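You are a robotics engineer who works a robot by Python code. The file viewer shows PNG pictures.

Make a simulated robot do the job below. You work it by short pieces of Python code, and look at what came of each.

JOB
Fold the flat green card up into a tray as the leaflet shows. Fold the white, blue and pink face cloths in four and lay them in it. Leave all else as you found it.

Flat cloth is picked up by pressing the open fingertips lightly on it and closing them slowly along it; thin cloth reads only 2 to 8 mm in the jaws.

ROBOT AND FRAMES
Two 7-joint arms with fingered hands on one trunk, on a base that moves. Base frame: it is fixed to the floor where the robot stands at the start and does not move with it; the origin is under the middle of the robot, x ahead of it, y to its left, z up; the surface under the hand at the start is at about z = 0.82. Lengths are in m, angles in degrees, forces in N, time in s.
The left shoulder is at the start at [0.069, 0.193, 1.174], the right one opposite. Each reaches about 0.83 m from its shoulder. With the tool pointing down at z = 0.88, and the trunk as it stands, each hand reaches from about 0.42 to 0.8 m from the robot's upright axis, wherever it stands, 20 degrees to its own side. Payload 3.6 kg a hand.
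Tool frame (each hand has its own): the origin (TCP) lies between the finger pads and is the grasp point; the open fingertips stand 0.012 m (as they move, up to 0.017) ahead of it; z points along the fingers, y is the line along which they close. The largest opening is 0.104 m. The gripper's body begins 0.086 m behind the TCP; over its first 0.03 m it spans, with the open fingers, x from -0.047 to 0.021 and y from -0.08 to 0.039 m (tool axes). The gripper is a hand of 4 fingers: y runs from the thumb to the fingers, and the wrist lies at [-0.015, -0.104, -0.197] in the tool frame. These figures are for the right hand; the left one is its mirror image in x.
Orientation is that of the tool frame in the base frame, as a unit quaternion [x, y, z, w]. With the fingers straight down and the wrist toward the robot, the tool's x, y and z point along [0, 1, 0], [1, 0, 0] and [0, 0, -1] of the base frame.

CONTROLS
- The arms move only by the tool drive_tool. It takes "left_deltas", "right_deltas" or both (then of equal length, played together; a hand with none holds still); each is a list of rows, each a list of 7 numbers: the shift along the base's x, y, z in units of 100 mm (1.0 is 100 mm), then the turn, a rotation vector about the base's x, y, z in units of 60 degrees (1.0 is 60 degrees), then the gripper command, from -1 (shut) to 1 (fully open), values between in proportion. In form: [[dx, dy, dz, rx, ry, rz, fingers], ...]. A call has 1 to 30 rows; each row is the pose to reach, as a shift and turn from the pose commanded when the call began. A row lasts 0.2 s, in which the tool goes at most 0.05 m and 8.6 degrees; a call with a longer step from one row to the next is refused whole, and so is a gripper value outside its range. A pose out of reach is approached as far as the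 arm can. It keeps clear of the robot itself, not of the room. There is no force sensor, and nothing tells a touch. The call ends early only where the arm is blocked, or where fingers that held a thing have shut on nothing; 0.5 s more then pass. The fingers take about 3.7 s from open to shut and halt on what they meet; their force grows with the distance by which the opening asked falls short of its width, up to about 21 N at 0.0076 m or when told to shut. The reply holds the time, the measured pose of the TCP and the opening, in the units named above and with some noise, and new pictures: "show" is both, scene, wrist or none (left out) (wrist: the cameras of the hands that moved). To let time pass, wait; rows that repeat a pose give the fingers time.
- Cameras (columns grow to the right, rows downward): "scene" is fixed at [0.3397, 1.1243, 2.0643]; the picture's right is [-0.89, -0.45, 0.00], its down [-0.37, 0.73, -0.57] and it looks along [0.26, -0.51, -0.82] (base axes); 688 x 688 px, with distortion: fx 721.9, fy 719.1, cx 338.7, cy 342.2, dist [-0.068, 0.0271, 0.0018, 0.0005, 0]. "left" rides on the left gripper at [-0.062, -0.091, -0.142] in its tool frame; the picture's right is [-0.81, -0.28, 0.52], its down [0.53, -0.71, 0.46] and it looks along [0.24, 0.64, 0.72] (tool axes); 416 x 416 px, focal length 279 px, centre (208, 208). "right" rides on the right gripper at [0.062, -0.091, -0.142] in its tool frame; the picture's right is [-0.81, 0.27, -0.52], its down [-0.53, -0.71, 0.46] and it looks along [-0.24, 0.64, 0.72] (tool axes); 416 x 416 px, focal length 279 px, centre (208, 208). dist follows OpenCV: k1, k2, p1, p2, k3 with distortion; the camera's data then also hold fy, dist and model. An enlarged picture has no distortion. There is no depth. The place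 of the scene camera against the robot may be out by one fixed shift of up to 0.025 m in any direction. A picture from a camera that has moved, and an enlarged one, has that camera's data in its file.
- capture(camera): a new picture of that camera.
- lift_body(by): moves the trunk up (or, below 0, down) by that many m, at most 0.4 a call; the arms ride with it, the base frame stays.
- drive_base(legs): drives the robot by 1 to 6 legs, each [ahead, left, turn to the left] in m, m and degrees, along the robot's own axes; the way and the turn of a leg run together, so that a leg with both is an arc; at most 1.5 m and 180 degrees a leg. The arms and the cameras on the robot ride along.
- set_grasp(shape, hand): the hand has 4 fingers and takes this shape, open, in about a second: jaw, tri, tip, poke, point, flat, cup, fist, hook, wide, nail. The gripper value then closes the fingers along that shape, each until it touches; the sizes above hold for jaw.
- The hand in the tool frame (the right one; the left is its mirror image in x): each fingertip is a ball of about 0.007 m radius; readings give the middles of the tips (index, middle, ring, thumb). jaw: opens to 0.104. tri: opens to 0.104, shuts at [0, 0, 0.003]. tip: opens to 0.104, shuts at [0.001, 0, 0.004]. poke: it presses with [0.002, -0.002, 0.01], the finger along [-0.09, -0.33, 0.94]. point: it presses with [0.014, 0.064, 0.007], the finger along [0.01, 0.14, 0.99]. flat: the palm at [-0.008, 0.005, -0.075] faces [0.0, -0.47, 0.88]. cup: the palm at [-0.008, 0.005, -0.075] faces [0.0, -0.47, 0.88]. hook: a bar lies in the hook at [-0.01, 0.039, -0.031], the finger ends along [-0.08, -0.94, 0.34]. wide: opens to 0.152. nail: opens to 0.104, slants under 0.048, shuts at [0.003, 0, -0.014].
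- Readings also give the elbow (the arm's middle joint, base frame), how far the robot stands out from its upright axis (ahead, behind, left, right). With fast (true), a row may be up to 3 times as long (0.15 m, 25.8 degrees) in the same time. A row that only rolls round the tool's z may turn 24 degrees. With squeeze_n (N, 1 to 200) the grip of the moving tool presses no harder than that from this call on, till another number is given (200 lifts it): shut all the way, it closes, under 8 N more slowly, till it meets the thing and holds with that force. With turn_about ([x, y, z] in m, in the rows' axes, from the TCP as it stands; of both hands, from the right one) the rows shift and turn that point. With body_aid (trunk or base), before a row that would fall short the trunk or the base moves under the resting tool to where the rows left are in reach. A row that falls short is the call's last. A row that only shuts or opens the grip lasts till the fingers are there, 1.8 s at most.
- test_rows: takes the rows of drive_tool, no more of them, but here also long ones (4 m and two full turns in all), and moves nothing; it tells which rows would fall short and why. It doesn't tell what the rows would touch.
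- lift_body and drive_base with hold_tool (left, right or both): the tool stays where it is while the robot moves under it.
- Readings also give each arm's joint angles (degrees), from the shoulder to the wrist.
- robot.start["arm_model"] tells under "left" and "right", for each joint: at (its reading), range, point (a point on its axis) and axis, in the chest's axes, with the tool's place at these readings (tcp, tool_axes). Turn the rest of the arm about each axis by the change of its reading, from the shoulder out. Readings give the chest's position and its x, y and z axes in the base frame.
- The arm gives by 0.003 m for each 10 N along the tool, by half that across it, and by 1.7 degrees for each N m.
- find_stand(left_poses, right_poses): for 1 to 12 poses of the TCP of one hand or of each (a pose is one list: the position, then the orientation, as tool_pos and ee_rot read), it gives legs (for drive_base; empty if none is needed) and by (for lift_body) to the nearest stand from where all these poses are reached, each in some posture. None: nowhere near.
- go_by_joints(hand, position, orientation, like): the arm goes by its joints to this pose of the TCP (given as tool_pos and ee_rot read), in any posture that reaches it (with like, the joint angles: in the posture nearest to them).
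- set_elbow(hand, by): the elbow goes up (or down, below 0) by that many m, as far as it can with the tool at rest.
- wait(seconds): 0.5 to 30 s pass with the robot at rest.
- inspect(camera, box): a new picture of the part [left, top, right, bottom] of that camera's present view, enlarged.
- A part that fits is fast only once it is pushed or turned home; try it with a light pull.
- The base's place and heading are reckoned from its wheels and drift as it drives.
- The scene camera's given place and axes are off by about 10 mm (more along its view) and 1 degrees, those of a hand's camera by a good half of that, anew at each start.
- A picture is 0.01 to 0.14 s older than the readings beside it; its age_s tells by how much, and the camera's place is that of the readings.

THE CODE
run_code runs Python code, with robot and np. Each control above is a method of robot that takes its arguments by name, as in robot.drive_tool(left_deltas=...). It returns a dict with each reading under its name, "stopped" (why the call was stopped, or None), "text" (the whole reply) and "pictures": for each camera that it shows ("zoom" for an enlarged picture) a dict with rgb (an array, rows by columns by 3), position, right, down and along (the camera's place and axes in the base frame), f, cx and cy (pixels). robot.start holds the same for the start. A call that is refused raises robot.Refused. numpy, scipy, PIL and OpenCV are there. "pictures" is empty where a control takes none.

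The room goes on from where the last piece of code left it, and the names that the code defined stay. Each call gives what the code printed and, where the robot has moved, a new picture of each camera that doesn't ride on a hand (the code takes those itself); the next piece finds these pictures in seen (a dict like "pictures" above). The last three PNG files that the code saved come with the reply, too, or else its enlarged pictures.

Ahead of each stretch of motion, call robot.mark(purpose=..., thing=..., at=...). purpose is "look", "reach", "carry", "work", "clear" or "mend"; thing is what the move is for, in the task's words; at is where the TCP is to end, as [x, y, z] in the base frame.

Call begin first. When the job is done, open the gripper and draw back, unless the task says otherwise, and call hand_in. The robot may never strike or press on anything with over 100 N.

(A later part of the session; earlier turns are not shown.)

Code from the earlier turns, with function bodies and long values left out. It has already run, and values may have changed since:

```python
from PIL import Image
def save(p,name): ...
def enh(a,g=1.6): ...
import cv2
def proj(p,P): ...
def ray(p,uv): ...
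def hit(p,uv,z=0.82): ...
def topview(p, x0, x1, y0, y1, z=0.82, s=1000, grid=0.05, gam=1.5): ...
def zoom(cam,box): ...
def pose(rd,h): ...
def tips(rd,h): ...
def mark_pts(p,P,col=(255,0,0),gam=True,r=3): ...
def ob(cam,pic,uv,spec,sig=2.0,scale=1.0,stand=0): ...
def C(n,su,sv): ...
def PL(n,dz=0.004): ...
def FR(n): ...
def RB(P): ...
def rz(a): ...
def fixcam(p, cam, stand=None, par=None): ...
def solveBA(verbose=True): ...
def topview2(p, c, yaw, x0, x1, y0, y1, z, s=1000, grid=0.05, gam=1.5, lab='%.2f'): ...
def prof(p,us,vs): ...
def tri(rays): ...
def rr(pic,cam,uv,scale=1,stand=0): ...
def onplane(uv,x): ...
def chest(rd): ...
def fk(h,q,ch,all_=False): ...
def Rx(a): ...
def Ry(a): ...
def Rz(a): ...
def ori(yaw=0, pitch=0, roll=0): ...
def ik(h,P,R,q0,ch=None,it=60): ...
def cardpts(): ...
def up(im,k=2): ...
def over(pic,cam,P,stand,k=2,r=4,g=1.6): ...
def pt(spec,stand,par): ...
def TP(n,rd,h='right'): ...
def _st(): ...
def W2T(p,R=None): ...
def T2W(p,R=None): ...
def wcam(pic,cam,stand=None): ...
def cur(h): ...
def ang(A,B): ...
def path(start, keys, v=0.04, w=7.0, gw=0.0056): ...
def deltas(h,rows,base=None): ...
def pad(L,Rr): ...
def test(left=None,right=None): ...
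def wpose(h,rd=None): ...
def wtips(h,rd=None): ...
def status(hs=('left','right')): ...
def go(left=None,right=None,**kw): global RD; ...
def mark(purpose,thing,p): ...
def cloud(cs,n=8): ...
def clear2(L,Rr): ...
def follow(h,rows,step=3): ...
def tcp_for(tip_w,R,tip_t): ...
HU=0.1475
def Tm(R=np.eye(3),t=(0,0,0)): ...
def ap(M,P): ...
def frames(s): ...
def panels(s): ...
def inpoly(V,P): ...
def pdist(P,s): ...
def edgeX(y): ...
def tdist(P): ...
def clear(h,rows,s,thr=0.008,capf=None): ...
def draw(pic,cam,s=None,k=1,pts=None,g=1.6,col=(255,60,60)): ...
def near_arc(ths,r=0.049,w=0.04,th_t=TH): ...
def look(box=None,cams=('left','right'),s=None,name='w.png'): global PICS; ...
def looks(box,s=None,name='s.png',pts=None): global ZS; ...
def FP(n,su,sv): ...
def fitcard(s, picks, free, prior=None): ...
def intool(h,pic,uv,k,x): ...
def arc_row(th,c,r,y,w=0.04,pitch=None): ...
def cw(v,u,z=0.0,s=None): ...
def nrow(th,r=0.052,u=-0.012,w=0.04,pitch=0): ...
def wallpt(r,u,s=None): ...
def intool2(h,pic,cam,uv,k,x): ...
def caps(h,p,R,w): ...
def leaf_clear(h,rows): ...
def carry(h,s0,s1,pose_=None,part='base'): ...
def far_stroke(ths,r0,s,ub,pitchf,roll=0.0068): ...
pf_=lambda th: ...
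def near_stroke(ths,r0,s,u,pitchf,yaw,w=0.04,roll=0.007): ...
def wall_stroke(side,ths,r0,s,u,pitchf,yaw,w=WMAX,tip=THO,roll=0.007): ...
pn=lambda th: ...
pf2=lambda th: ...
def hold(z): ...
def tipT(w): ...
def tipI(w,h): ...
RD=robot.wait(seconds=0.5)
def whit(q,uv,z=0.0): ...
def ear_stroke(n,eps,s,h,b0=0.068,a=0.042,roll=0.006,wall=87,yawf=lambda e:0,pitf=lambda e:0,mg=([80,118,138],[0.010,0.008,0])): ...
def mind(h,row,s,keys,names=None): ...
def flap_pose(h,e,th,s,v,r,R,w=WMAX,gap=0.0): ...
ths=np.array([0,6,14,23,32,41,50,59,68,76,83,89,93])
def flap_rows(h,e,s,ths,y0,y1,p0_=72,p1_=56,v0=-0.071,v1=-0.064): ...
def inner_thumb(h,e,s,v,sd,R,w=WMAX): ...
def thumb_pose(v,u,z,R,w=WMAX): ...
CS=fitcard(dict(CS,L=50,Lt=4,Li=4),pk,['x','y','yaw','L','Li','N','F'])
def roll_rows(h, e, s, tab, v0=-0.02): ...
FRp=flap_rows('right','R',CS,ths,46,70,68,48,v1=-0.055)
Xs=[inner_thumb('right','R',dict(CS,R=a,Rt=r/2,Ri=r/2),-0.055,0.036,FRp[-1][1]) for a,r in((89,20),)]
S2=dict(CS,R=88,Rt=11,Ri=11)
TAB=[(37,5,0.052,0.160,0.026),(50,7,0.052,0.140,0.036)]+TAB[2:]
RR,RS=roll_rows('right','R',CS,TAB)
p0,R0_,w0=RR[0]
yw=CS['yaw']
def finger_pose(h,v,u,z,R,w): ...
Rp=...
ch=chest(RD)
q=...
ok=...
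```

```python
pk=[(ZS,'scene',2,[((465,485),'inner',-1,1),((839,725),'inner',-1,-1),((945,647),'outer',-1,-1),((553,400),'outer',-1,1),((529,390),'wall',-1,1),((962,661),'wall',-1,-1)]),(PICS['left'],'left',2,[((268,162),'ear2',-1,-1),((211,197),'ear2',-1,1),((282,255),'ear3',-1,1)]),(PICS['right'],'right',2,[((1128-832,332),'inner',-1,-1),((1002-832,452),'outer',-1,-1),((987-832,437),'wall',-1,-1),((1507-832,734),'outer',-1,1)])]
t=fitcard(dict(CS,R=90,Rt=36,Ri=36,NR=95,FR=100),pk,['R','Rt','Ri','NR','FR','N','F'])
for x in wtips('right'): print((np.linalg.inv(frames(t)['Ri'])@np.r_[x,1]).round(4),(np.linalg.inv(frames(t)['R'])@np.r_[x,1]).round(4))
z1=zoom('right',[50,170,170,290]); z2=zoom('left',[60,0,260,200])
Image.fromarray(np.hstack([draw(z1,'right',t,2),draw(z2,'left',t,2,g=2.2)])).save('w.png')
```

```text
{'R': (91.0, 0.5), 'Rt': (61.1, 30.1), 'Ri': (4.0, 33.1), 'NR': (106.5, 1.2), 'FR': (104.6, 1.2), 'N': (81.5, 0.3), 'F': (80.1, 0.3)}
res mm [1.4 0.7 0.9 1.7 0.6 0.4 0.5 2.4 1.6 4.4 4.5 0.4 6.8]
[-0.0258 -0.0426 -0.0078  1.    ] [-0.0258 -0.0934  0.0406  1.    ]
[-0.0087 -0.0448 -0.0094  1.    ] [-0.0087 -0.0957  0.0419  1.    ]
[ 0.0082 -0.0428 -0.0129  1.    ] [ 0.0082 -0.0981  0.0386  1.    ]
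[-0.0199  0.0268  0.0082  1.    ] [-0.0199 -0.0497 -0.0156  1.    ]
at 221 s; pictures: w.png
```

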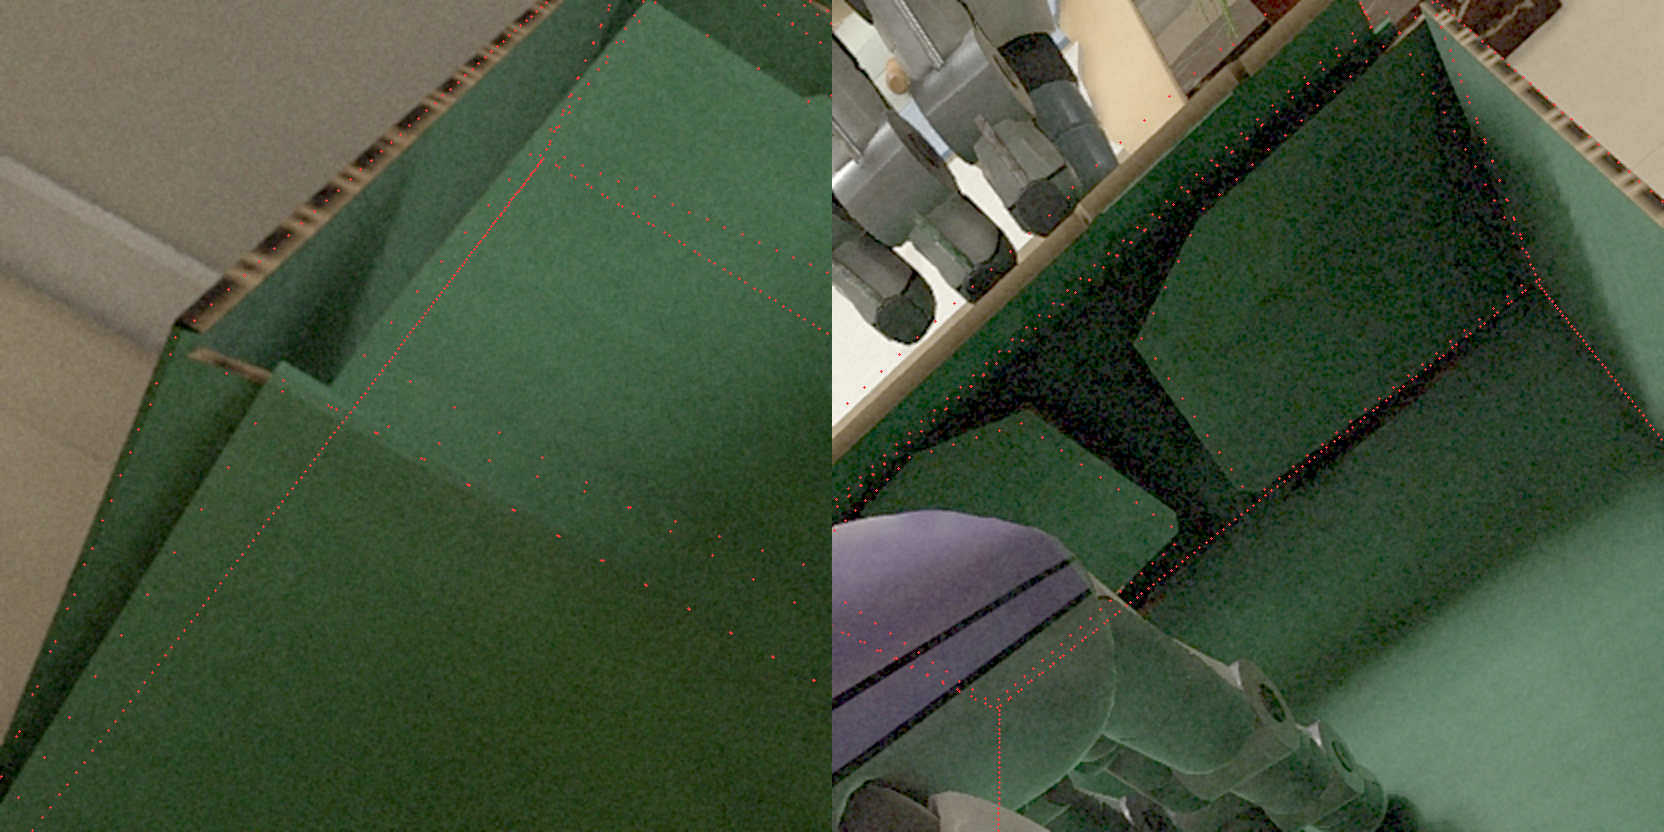

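```python
def roll_rows(h,e,s,tab,v0=-0.02):
    su=1 if e=='L' else -1; rows=[]; st=[]
    for th,rho,sd,tu,tz in tab:
        a=min(0.9*rho,90); t=dict(s,**{e:th,e+'t':a,e+'i':rho-a}); st.append(t)
        P=ap(frames(t)[e+'i'],[v0,su*sd,-0.0083]); Q=cw(v0,su*(HU+tu),tz,s); d=P-Q; D=np.linalg.norm(d)
        pit=np.degrees(np.arcsin(d[2]/D)); R=ori(s['yaw']-su*90,pit); w=D-0.015
        rows.append(((P+Q)/2-R@[0,0,0.0035],R,w))
    return rows,st
TB=[(88,80,0.044,0.0135,0.050),(86.5,91,0.0435,0.012,0.050),(86,102,0.043,0.0115,0.050),(86.5,113,0.0425,0.0105,0.050),(87.5,124,0.042,0.009,0.050)]
RR,RS=roll_rows('right','R',CS,TB)
print(cur('right')[0].round(4),cur('right')[2])
for x,r_,t_ in zip(TB,RR,RS): print(x[:2],r_[0].round(4),'pitch',round(np.degrees(np.arcsin(r_[1][2,1]))),'w',round(r_[2],4))
RR=path(cur('right'),[(*r_,0.008) for r_ in RR],w=7.5); print(len(RR))
mark('work','right inner wall of the green card',RR[-1][0]); ok=go(right=RR)
status(); look(s=RS[-1]); looks([290,330,460,500],RS[-1])
```

```text
[-0.1116 -0.1317  0.0743] 0.05644987026197727
(88, 80) [-0.1116 -0.1308  0.0708] pitch 31 w 0.0532
(86.5, 91) [-0.1115 -0.1296  0.0669] pitch 26 w 0.0483
(86, 102) [-0.1114 -0.1289  0.0627] pitch 18 w 0.0447
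(86.5, 113) [-0.1114 -0.1281  0.0585] pitch 10 w 0.0413
(87.5, 124) [-0.1113 -0.1276  0.0543] pitch 2 w 0.0373
5
left at [-0.0823  0.0405  0.011 ] err mm [ 2.8 -1.1 10. ] deg 1.5 w 0.0944 q [109.4, 28.7, -104.5, 71.9, -53.5, 49.3, 110.5]
   tips [[-0.0925, -0.0177, 0.0092], [-0.0752, -0.0193, 0.0079], [-0.0586, -0.0203, 0.0127], [-0.0774, 0.0966, 0.0089]]
right at [-0.1108 -0.1284  0.0565] err mm [ 0.5 -0.8  2.2] deg 0.4 w 0.037 q [78.5, 41.0, -48.9, 89.0, 91.1, -76.0, -52.4]
   tips [[-0.1149, -0.1026, 0.0524], [-0.098, -0.1022, 0.0538], [-0.0823, -0.1083, 0.058], [-0.1123, -0.1523, 0.0528]]
at 223 s; pictures: scene, w.png, s.png
```

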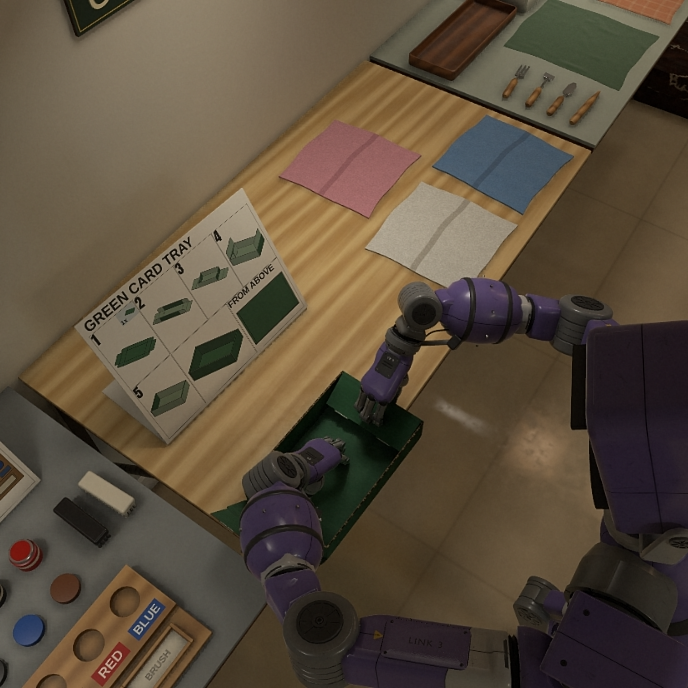

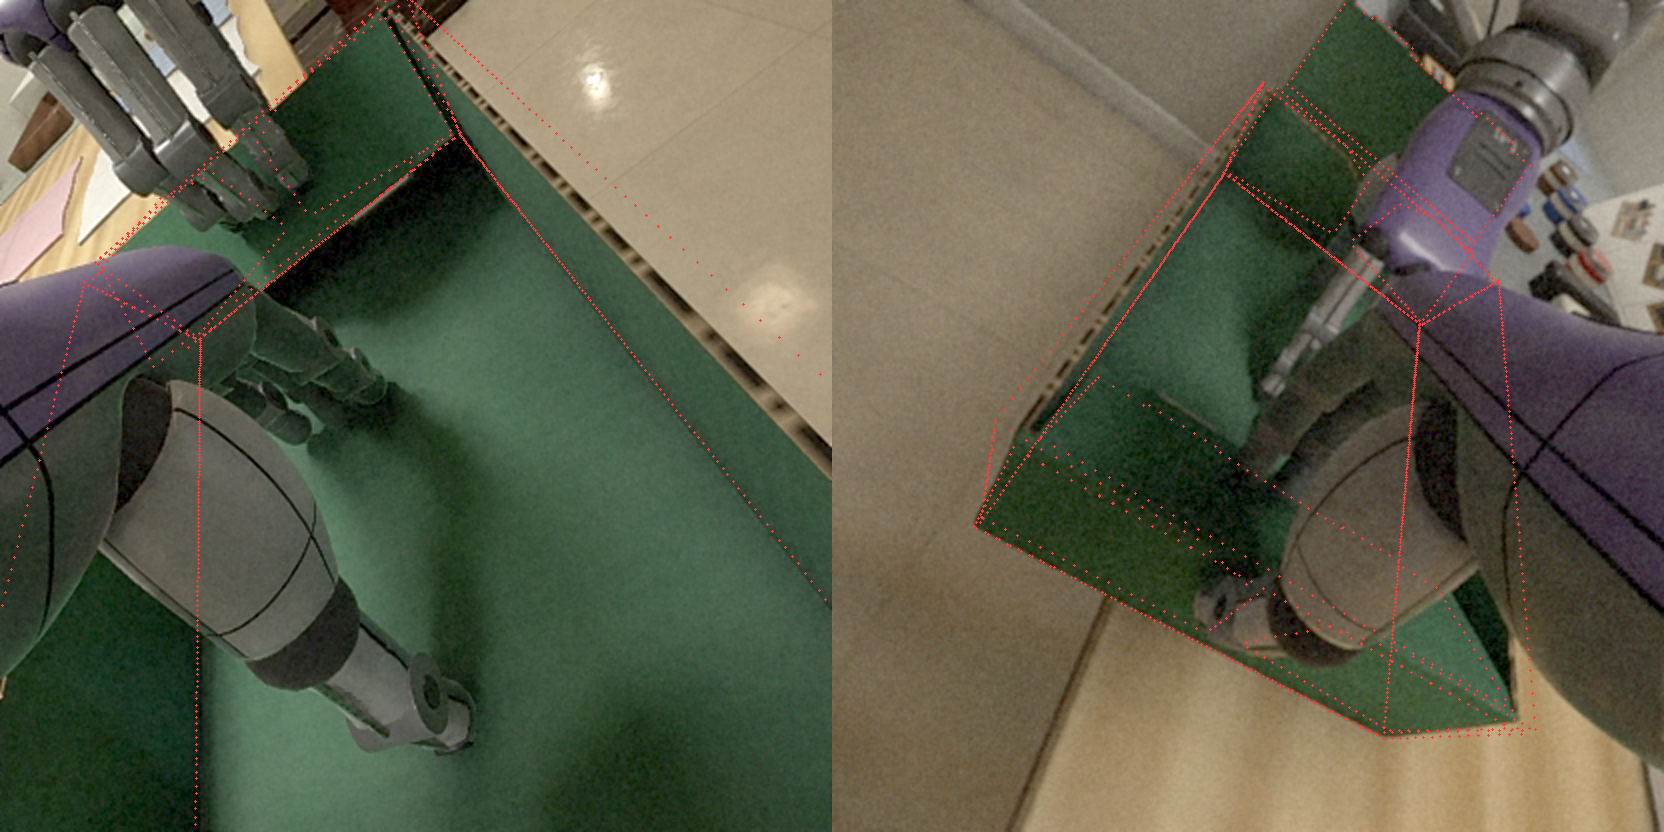

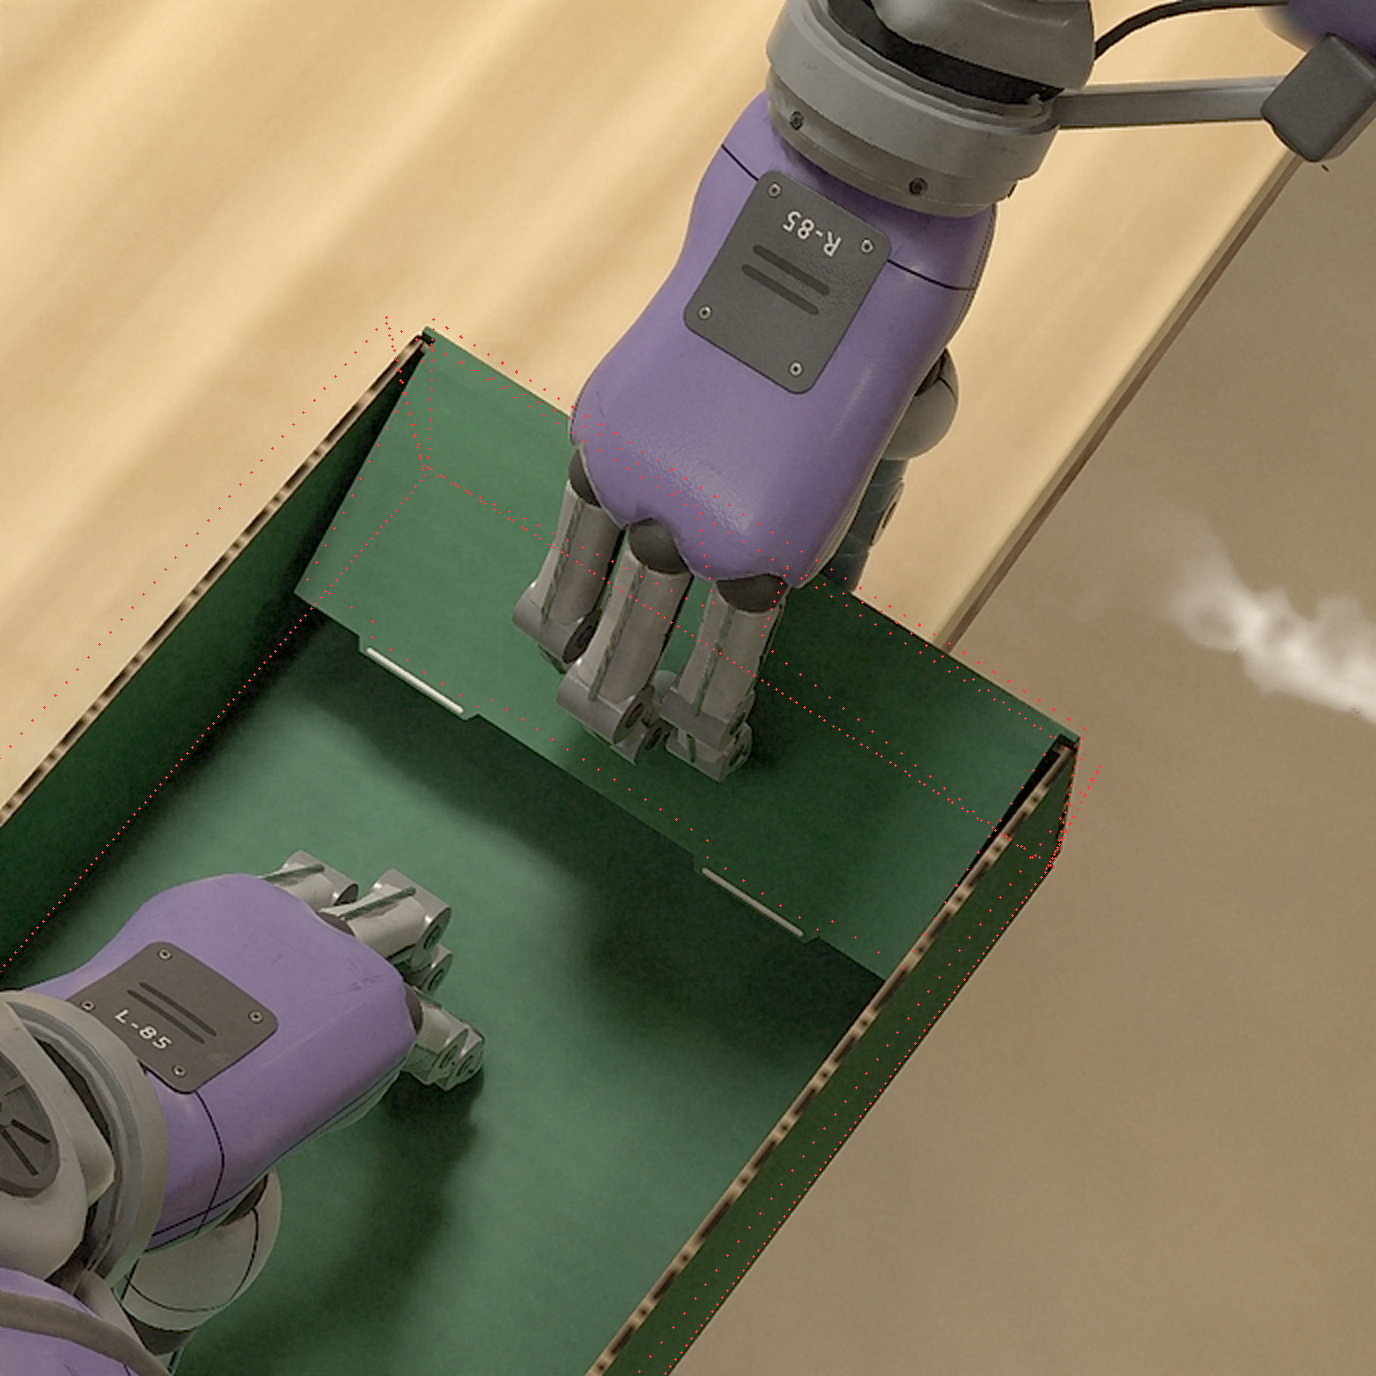

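```python
pk=[(ZS,'scene',2,[((296,593),'inner',-1,1),((1080,739),'outer',-1,-1),((428,327),'outer',-1,1),((420,338),'wall',-1,1),((1072,747),'wall',-1,-1)]),(PICS['left'],'left',2,[((456,137),'inner',-1,-1)]),(PICS['right'],'right',2,[((1103-832,376),'inner',-1,-1),((1017-832,431),'outer',-1,-1),((1518-832,720),'outer',-1,1),((1385-832,738),'corner',-1,1),((977-832,525),'corner',-1,-1)])]
t=fitcard(dict(CS,R=90,Rt=85,Ri=35,NR=95,FR=95,N=89,F=89),pk,['R','Rt','Ri','N','F','x','y','yaw'])
for x in wtips('right'): print((np.linalg.inv(frames(t)['Ri'])@np.r_[x,1]).round(4),(np.linalg.inv(frames(t)['R'])@np.r_[x,1]).round(4))
z1=zoom('scene',[325,360,375,410]); z2=zoom('right',[60,170,160,270])
Image.fromarray(np.hstack([cv2.resize(draw(z1,'scene',t,1),(832,832)),draw(z2,'right',t,2,g=2.2)])).save('w.png')
```

```text
{'R': (90.9, 0.5), 'Rt': (111.0, 23.6), 'Ri': (8.6, 25.9), 'N': (88.9, 0.6), 'F': (88.4, 0.8), 'x': (-0.082, 0.0004), 'y': (0.0004, 0.0004), 'yaw': (-4.3, 0.2)}
res mm [1.2 1.  0.8 1.1 0.4 0.2 1.7 1.3 1.  1.3 0.3]
[-0.0251 -0.0366 -0.0081  1.    ] [-0.0251 -0.0523  0.0414  1.    ]
[-0.0083 -0.0373 -0.0102  1.    ] [-0.0083 -0.0537  0.0431  1.    ]
[ 0.0079 -0.031  -0.0113  1.    ] [ 0.0079 -0.0579  0.0382  1.    ]
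[-0.0187  0.0061  0.0166  1.    ] [-0.0187 -0.0519 -0.0079  1.    ]
at 225 s; pictures: w.png
```

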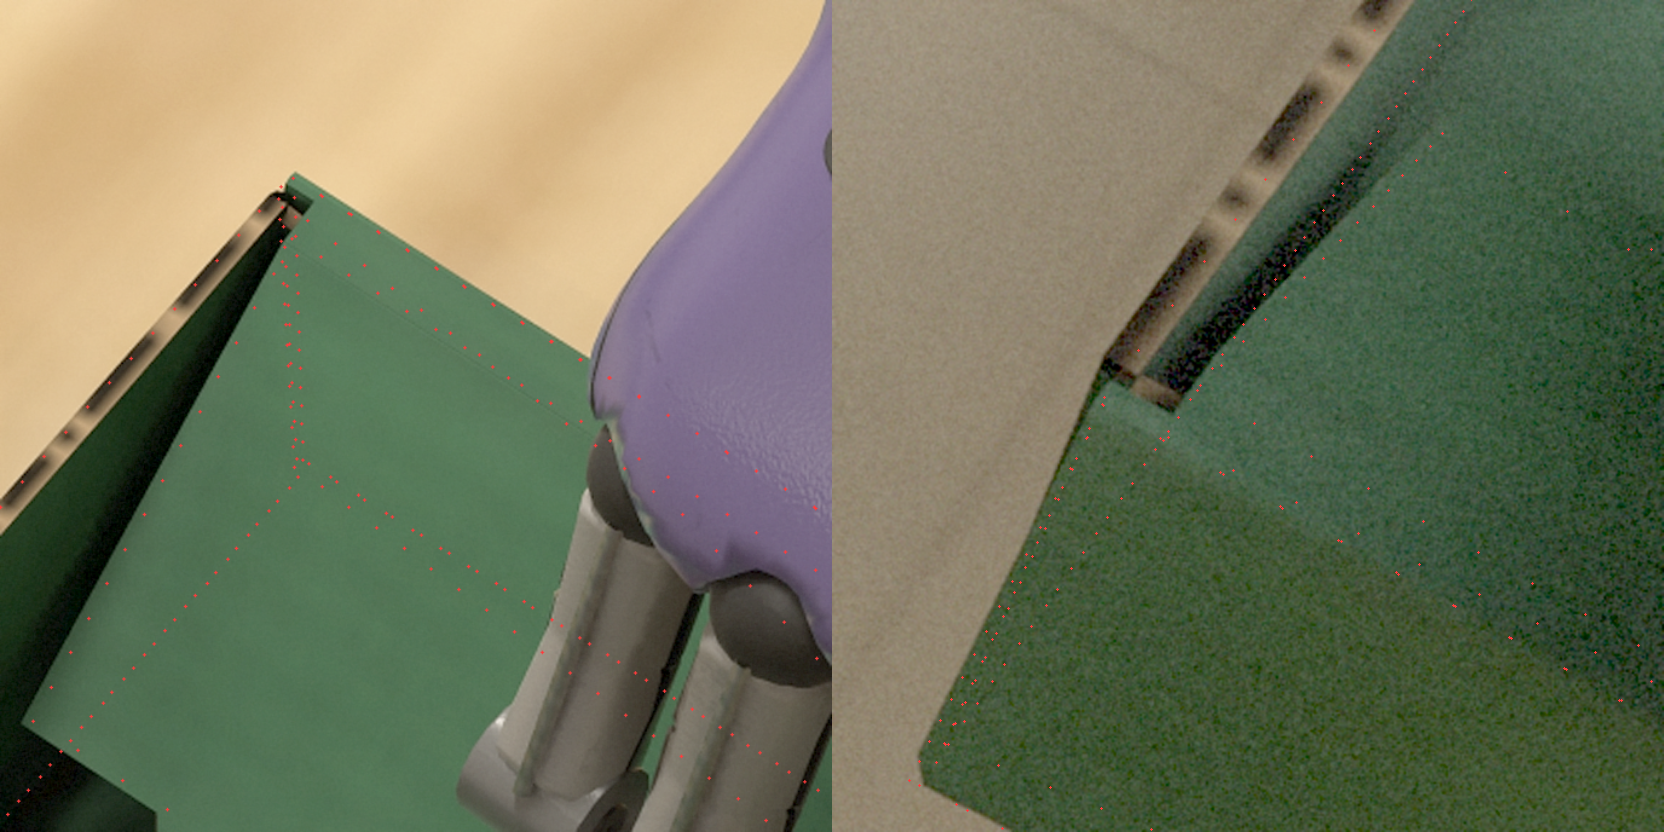

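```python
CS=dict(CS,x=t['x'],y=t['y'],N=89,F=89,NR=90,FR=90)
def roll_rows(h,e,s,tab,v0=-0.02):
    su=1 if e=='L' else -1; rows=[]; st=[]
    for th,rho,sd,tu,tz in tab:
        a=float(np.interp(rho,[0,120,160,180],[0,108,104,90])); t=dict(s,**{e:th,e+'t':a,e+'i':rho-a}); st.append(t)
        P=ap(frames(t)[e+'i'],[v0,su*sd,-0.0083]); Q=cw(v0,su*(HU+tu),tz,s); d=P-Q; D=np.linalg.norm(d)
        pit=np.degrees(np.arcsin(d[2]/D)); R=ori(s['yaw']-su*90,pit); w=D-0.015
        rows.append(((P+Q)/2-R@[0,0,0.0035],R,w))
    return rows,st
TB=[(89.5,133,0.039,0.0078,0.050),(90,142,0.0385,0.0072,0.049),(90,151,0.038,0.007,0.048),(90,159,0.0375,0.007,0.047)]
RR,RS=roll_rows('right','R',CS,TB)
print(cur('right')[0].round(4),cur('right')[2])
for x,r_,t_ in zip(TB,RR,RS): print(x[:2],r_[0].round(4),'pitch',round(np.degrees(np.arcsin(r_[1][2,1]))),'w',round(r_[2],4))
RR=path(cur('right'),[(*r_,0.008) for r_ in RR],w=7.5); print(len(RR))
mark('work','right inner wall of the green card',RR[-1][0]); ok=go(right=RR)
status(); look(s=RS[-1]); looks([290,330,460,500])
```

```text
[-0.1113 -0.1276  0.0543] 0.037310288249356435
(89.5, 133) [-0.1116 -0.129   0.0507] pitch -7 w 0.0327
(90, 142) [-0.1116 -0.1301  0.0476] pitch -12 w 0.0293
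(90, 151) [-0.1118 -0.1319  0.0451] pitch -18 w 0.0254
(90, 159) [-0.1119 -0.1339  0.0431] pitch -23 w 0.0219
4
left at [-0.0819  0.0411  0.0113] err mm [ 3.2 -0.5 10.3] deg 1.7 w 0.0937 q [109.3, 28.9, -104.3, 71.9, -53.4, 49.3, 110.3]
   tips [[-0.0922, -0.0172, 0.0097], [-0.075, -0.0188, 0.0082], [-0.0583, -0.0198, 0.0132], [-0.0784, 0.0964, 0.009]]
right at [-0.1107 -0.1334  0.0449] err mm [1.2 0.5 1.8] deg 0.6 w 0.0333 q [88.1, 33.6, -61.1, 88.6, 73.9, -88.3, -38.9]
   tips [[-0.1159, -0.114, 0.0336], [-0.0978, -0.1134, 0.0328], [-0.0827, -0.116, 0.0374], [-0.112, -0.1534, 0.0512]]
at 228 s; pictures: scene, w.png, s.png
```

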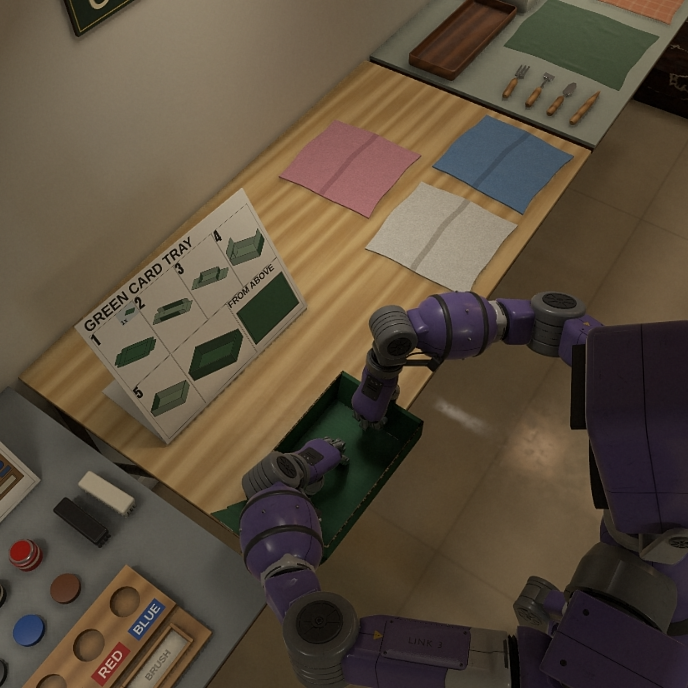

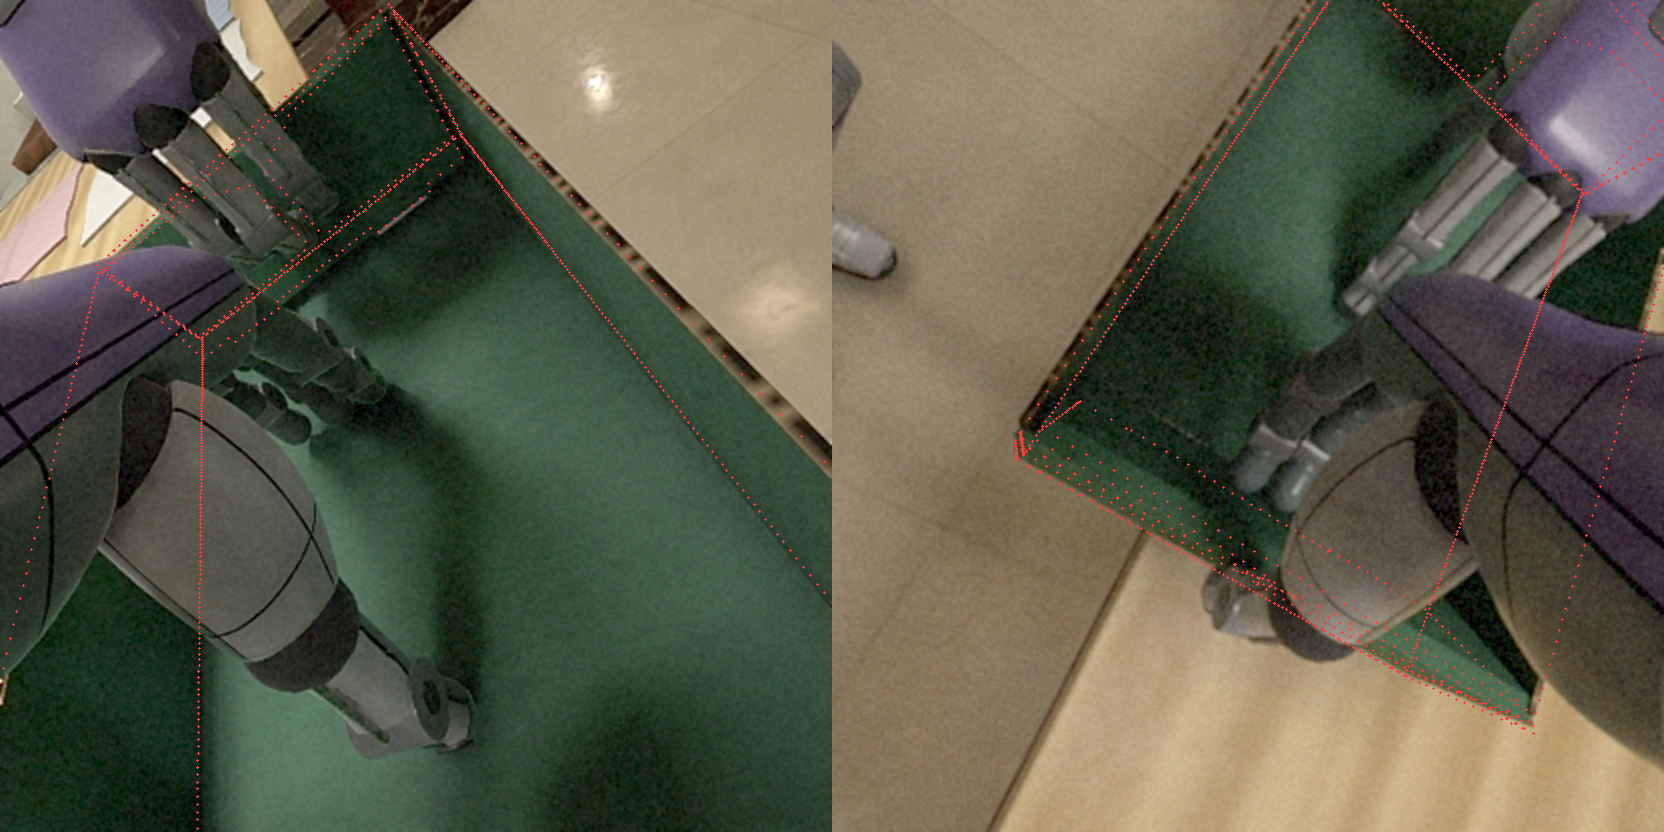

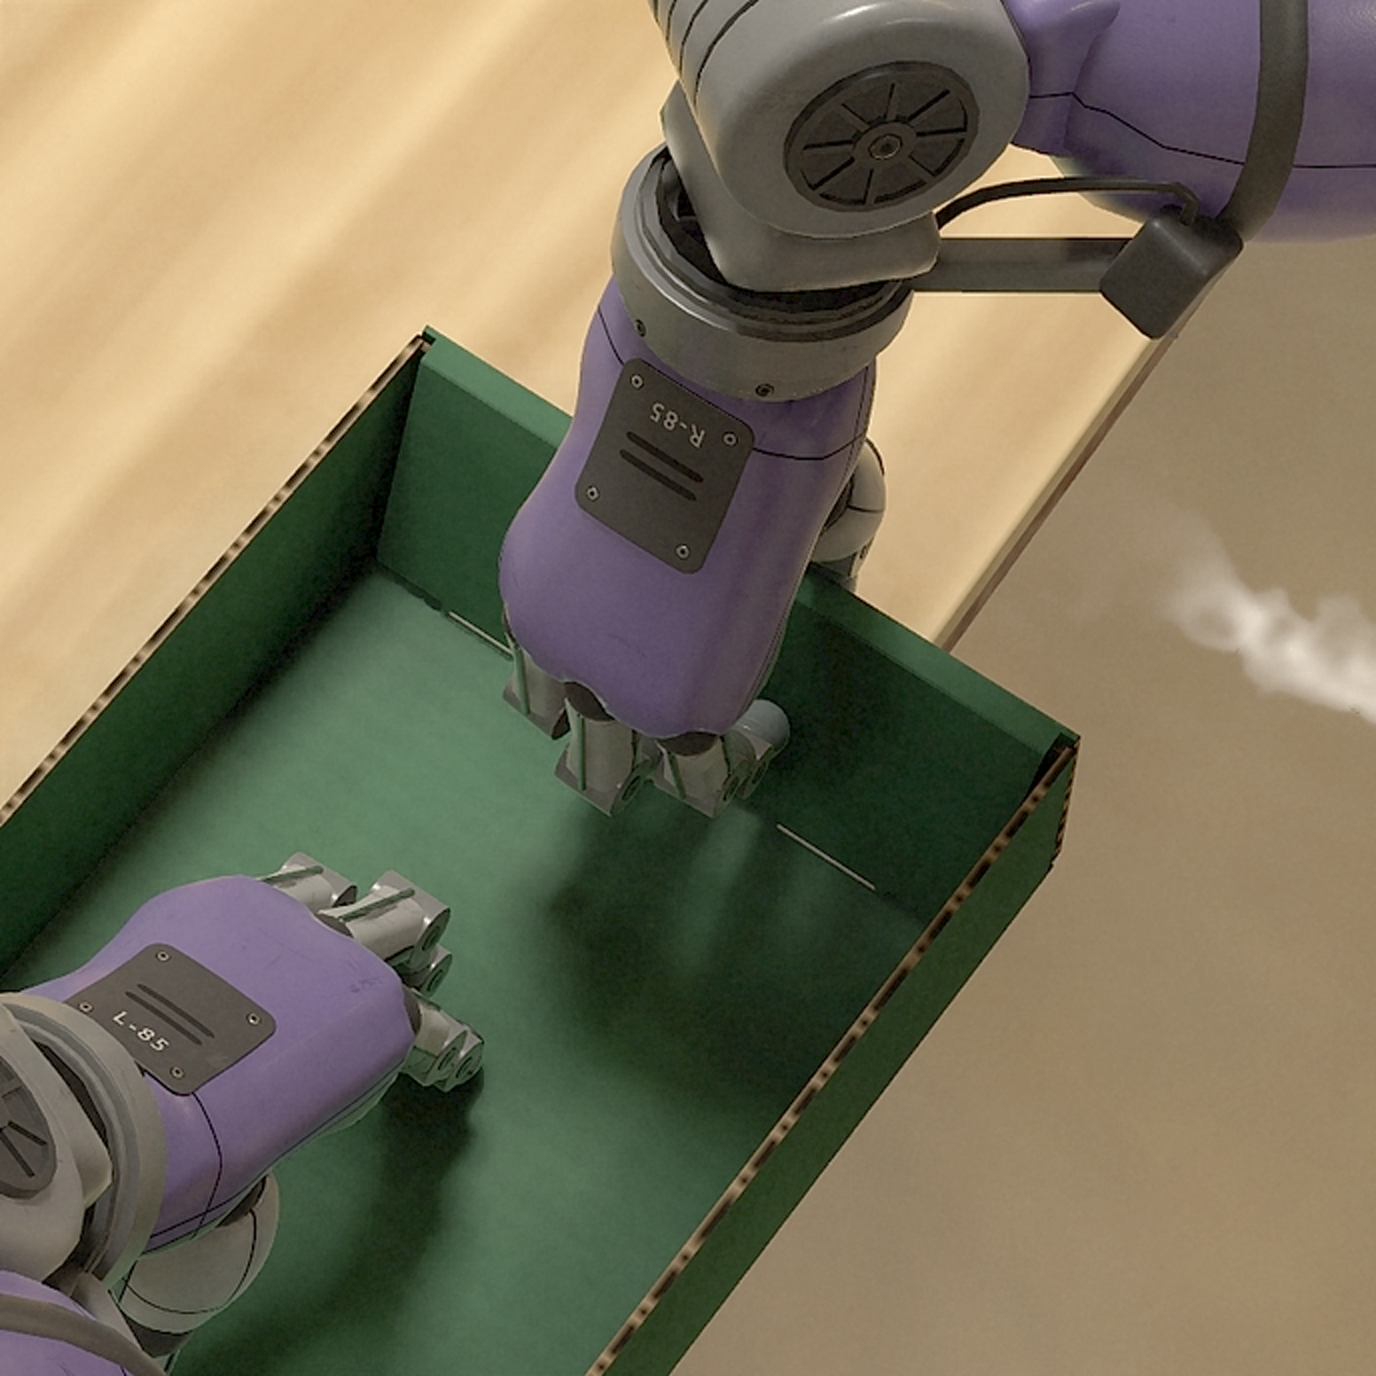

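```python
print(RD['right_fingertips'],RD['right_width'])
pk=[(ZS,'scene',2,[((377,560),'inner',-1,1),((1080,738),'outer',-1,-1),((428,326),'outer',-1,1)]),(PICS['left'],'left',2,[((466,158),'inner',-1,-1)])]
t=fitcard(dict(CS,R=90,Rt=108,Ri=45),pk,['R','Ri'])
print(panels(t)['Ri'][[1,3]].round(4))
for x in wtips('right'): print((np.linalg.inv(frames(t)['Ri'])@np.r_[x,1]).round(4),(np.linalg.inv(frames(t)['R'])@np.r_[x,1]).round(4))
z1=zoom('scene',[328,362,378,422]); z2=zoom('left',[170,55,250,135])
Image.fromarray(np.hstack([cv2.resize(enh(z1['rgb'],2.0),(832,832)),draw(z2,'left',None,2,g=2.4)])).save('w.png')
```

```text
[[0.0067, 0.0218, 0.0031], [-0.0113, 0.024, 0.0033], [-0.0266, 0.0209, -0.0002], [-0.0002, -0.0209, 0.0019]] 0.0333
{'R': (90.2, 0.4), 'Ri': (47.2, 0.9)}
res mm [0.7 0.7 0.5 1.2]
[[-0.1756 -0.1082  0.0069]
 [-0.1542 -0.1084  0.0039]]
[-0.0254 -0.0384 -0.0098  1.    ] [-0.0254 -0.0329  0.0308  1.    ]
[-0.0074 -0.04   -0.0113  1.    ] [-0.0074 -0.0321  0.0328  1.    ]
[ 0.0079 -0.0352 -0.0118  1.    ] [ 0.0079 -0.0366  0.0312  1.    ]
[-0.0187 -0.0062  0.0183  1.    ] [-0.0187 -0.0503 -0.0082  1.    ]
at 230 s; pictures: w.png
```

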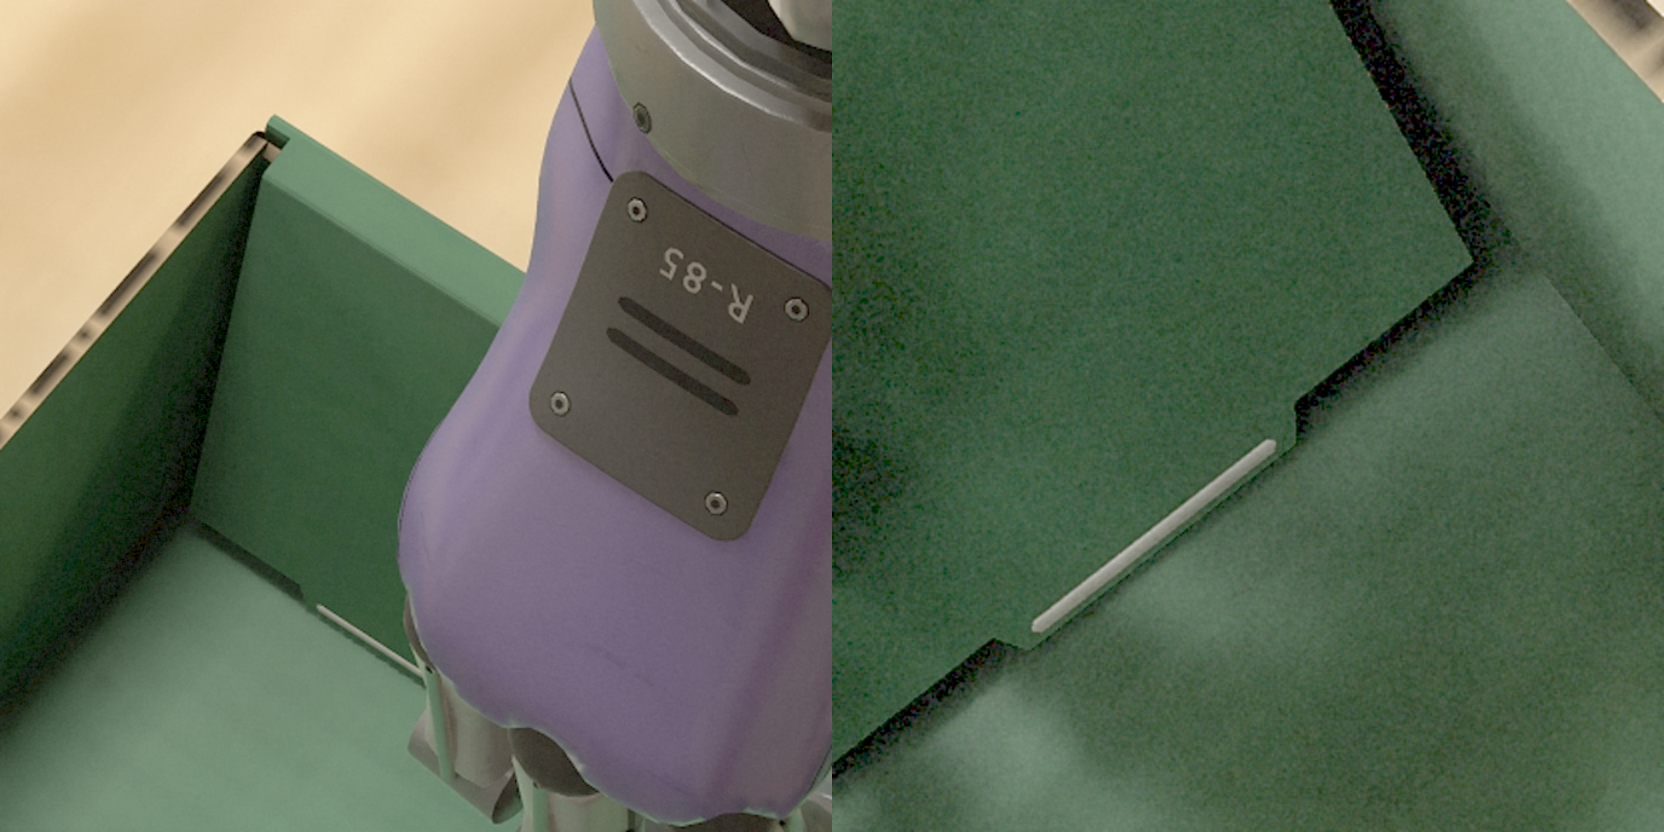

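```python
def pinch_row(h,e,s,fu,fz,tu,tz,v0=-0.02,dw=0.0):
    su=1 if e=='L' else -1; P=cw(v0,su*(HU+fu),fz,s); Q=cw(v0,su*(HU+tu),tz,s); d=P-Q; D=np.linalg.norm(d)
    R=ori(s['yaw']-su*90,np.degrees(np.arcsin(d[2]/D))); return ((P+Q)/2-R@[0,0,0.0035],R,max(D-0.015-dw,0))
RR=[pinch_row('right','R',CS,*a,dw=dw) for a,dw in(((-0.026,0.0315,0.0075,0.048),0.004),((-0.022,0.0315,0.0075,0.047),0.005),((-0.018,0.0315,0.0075,0.046),0.006),((-0.0145,0.0315,0.0075,0.045),0.008))]
print([(r_[0].round(4).tolist(),round(r_[2],4),round(np.degrees(np.arcsin(r_[1][2,1])))) for r_ in RR])
RR=[RR[0],RR[1],RR[2],RR[3]]
mark('work','right inner wall of the green card',RR[-1][0]); ok=go(right=RR,squeeze_n=200)
status(); print(RD['right_fingertips']); look(); looks([290,330,460,500])
```

```text
[([-0.112, -0.1344, 0.0429], np.float64(0.0183), -26), ([-0.1121, -0.1363, 0.0423], np.float64(0.0133), -28), ([-0.1122, -0.1382, 0.0418], np.float64(0.0083), -30), ([-0.1124, -0.1399, 0.0412], np.float64(0.0028), -32)]
left at [-0.0824  0.0406  0.0109] err mm [ 2.7 -1.   9.9] deg 1.7 w 0.0931 q [109.3, 28.7, -104.4, 71.9, -53.5, 49.4, 110.3]
   tips [[-0.0927, -0.0176, 0.0093], [-0.0754, -0.021, 0.0085], [-0.0589, -0.0203, 0.0128], [-0.0786, 0.0973, 0.0084]]
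right at [-0.1114 -0.1343  0.0447] err mm [1.  5.6 3.5] deg 3.0 w 0.0241 q [90.2, 31.0, -64.0, 87.3, 70.9, -92.2, -36.9]
   tips [[-0.1168, -0.1195, 0.0333], [-0.0997, -0.1186, 0.0325], [-0.0826, -0.1225, 0.0373], [-0.113, -0.1518, 0.0515]]
[[0.0064, 0.0181, 0.0031], [-0.0106, 0.0203, 0.0029], [-0.0279, 0.0156, 0.0], [0.0004, -0.0187, 0.0025]]
at 232 s; pictures: scene, w.png, s.png
```

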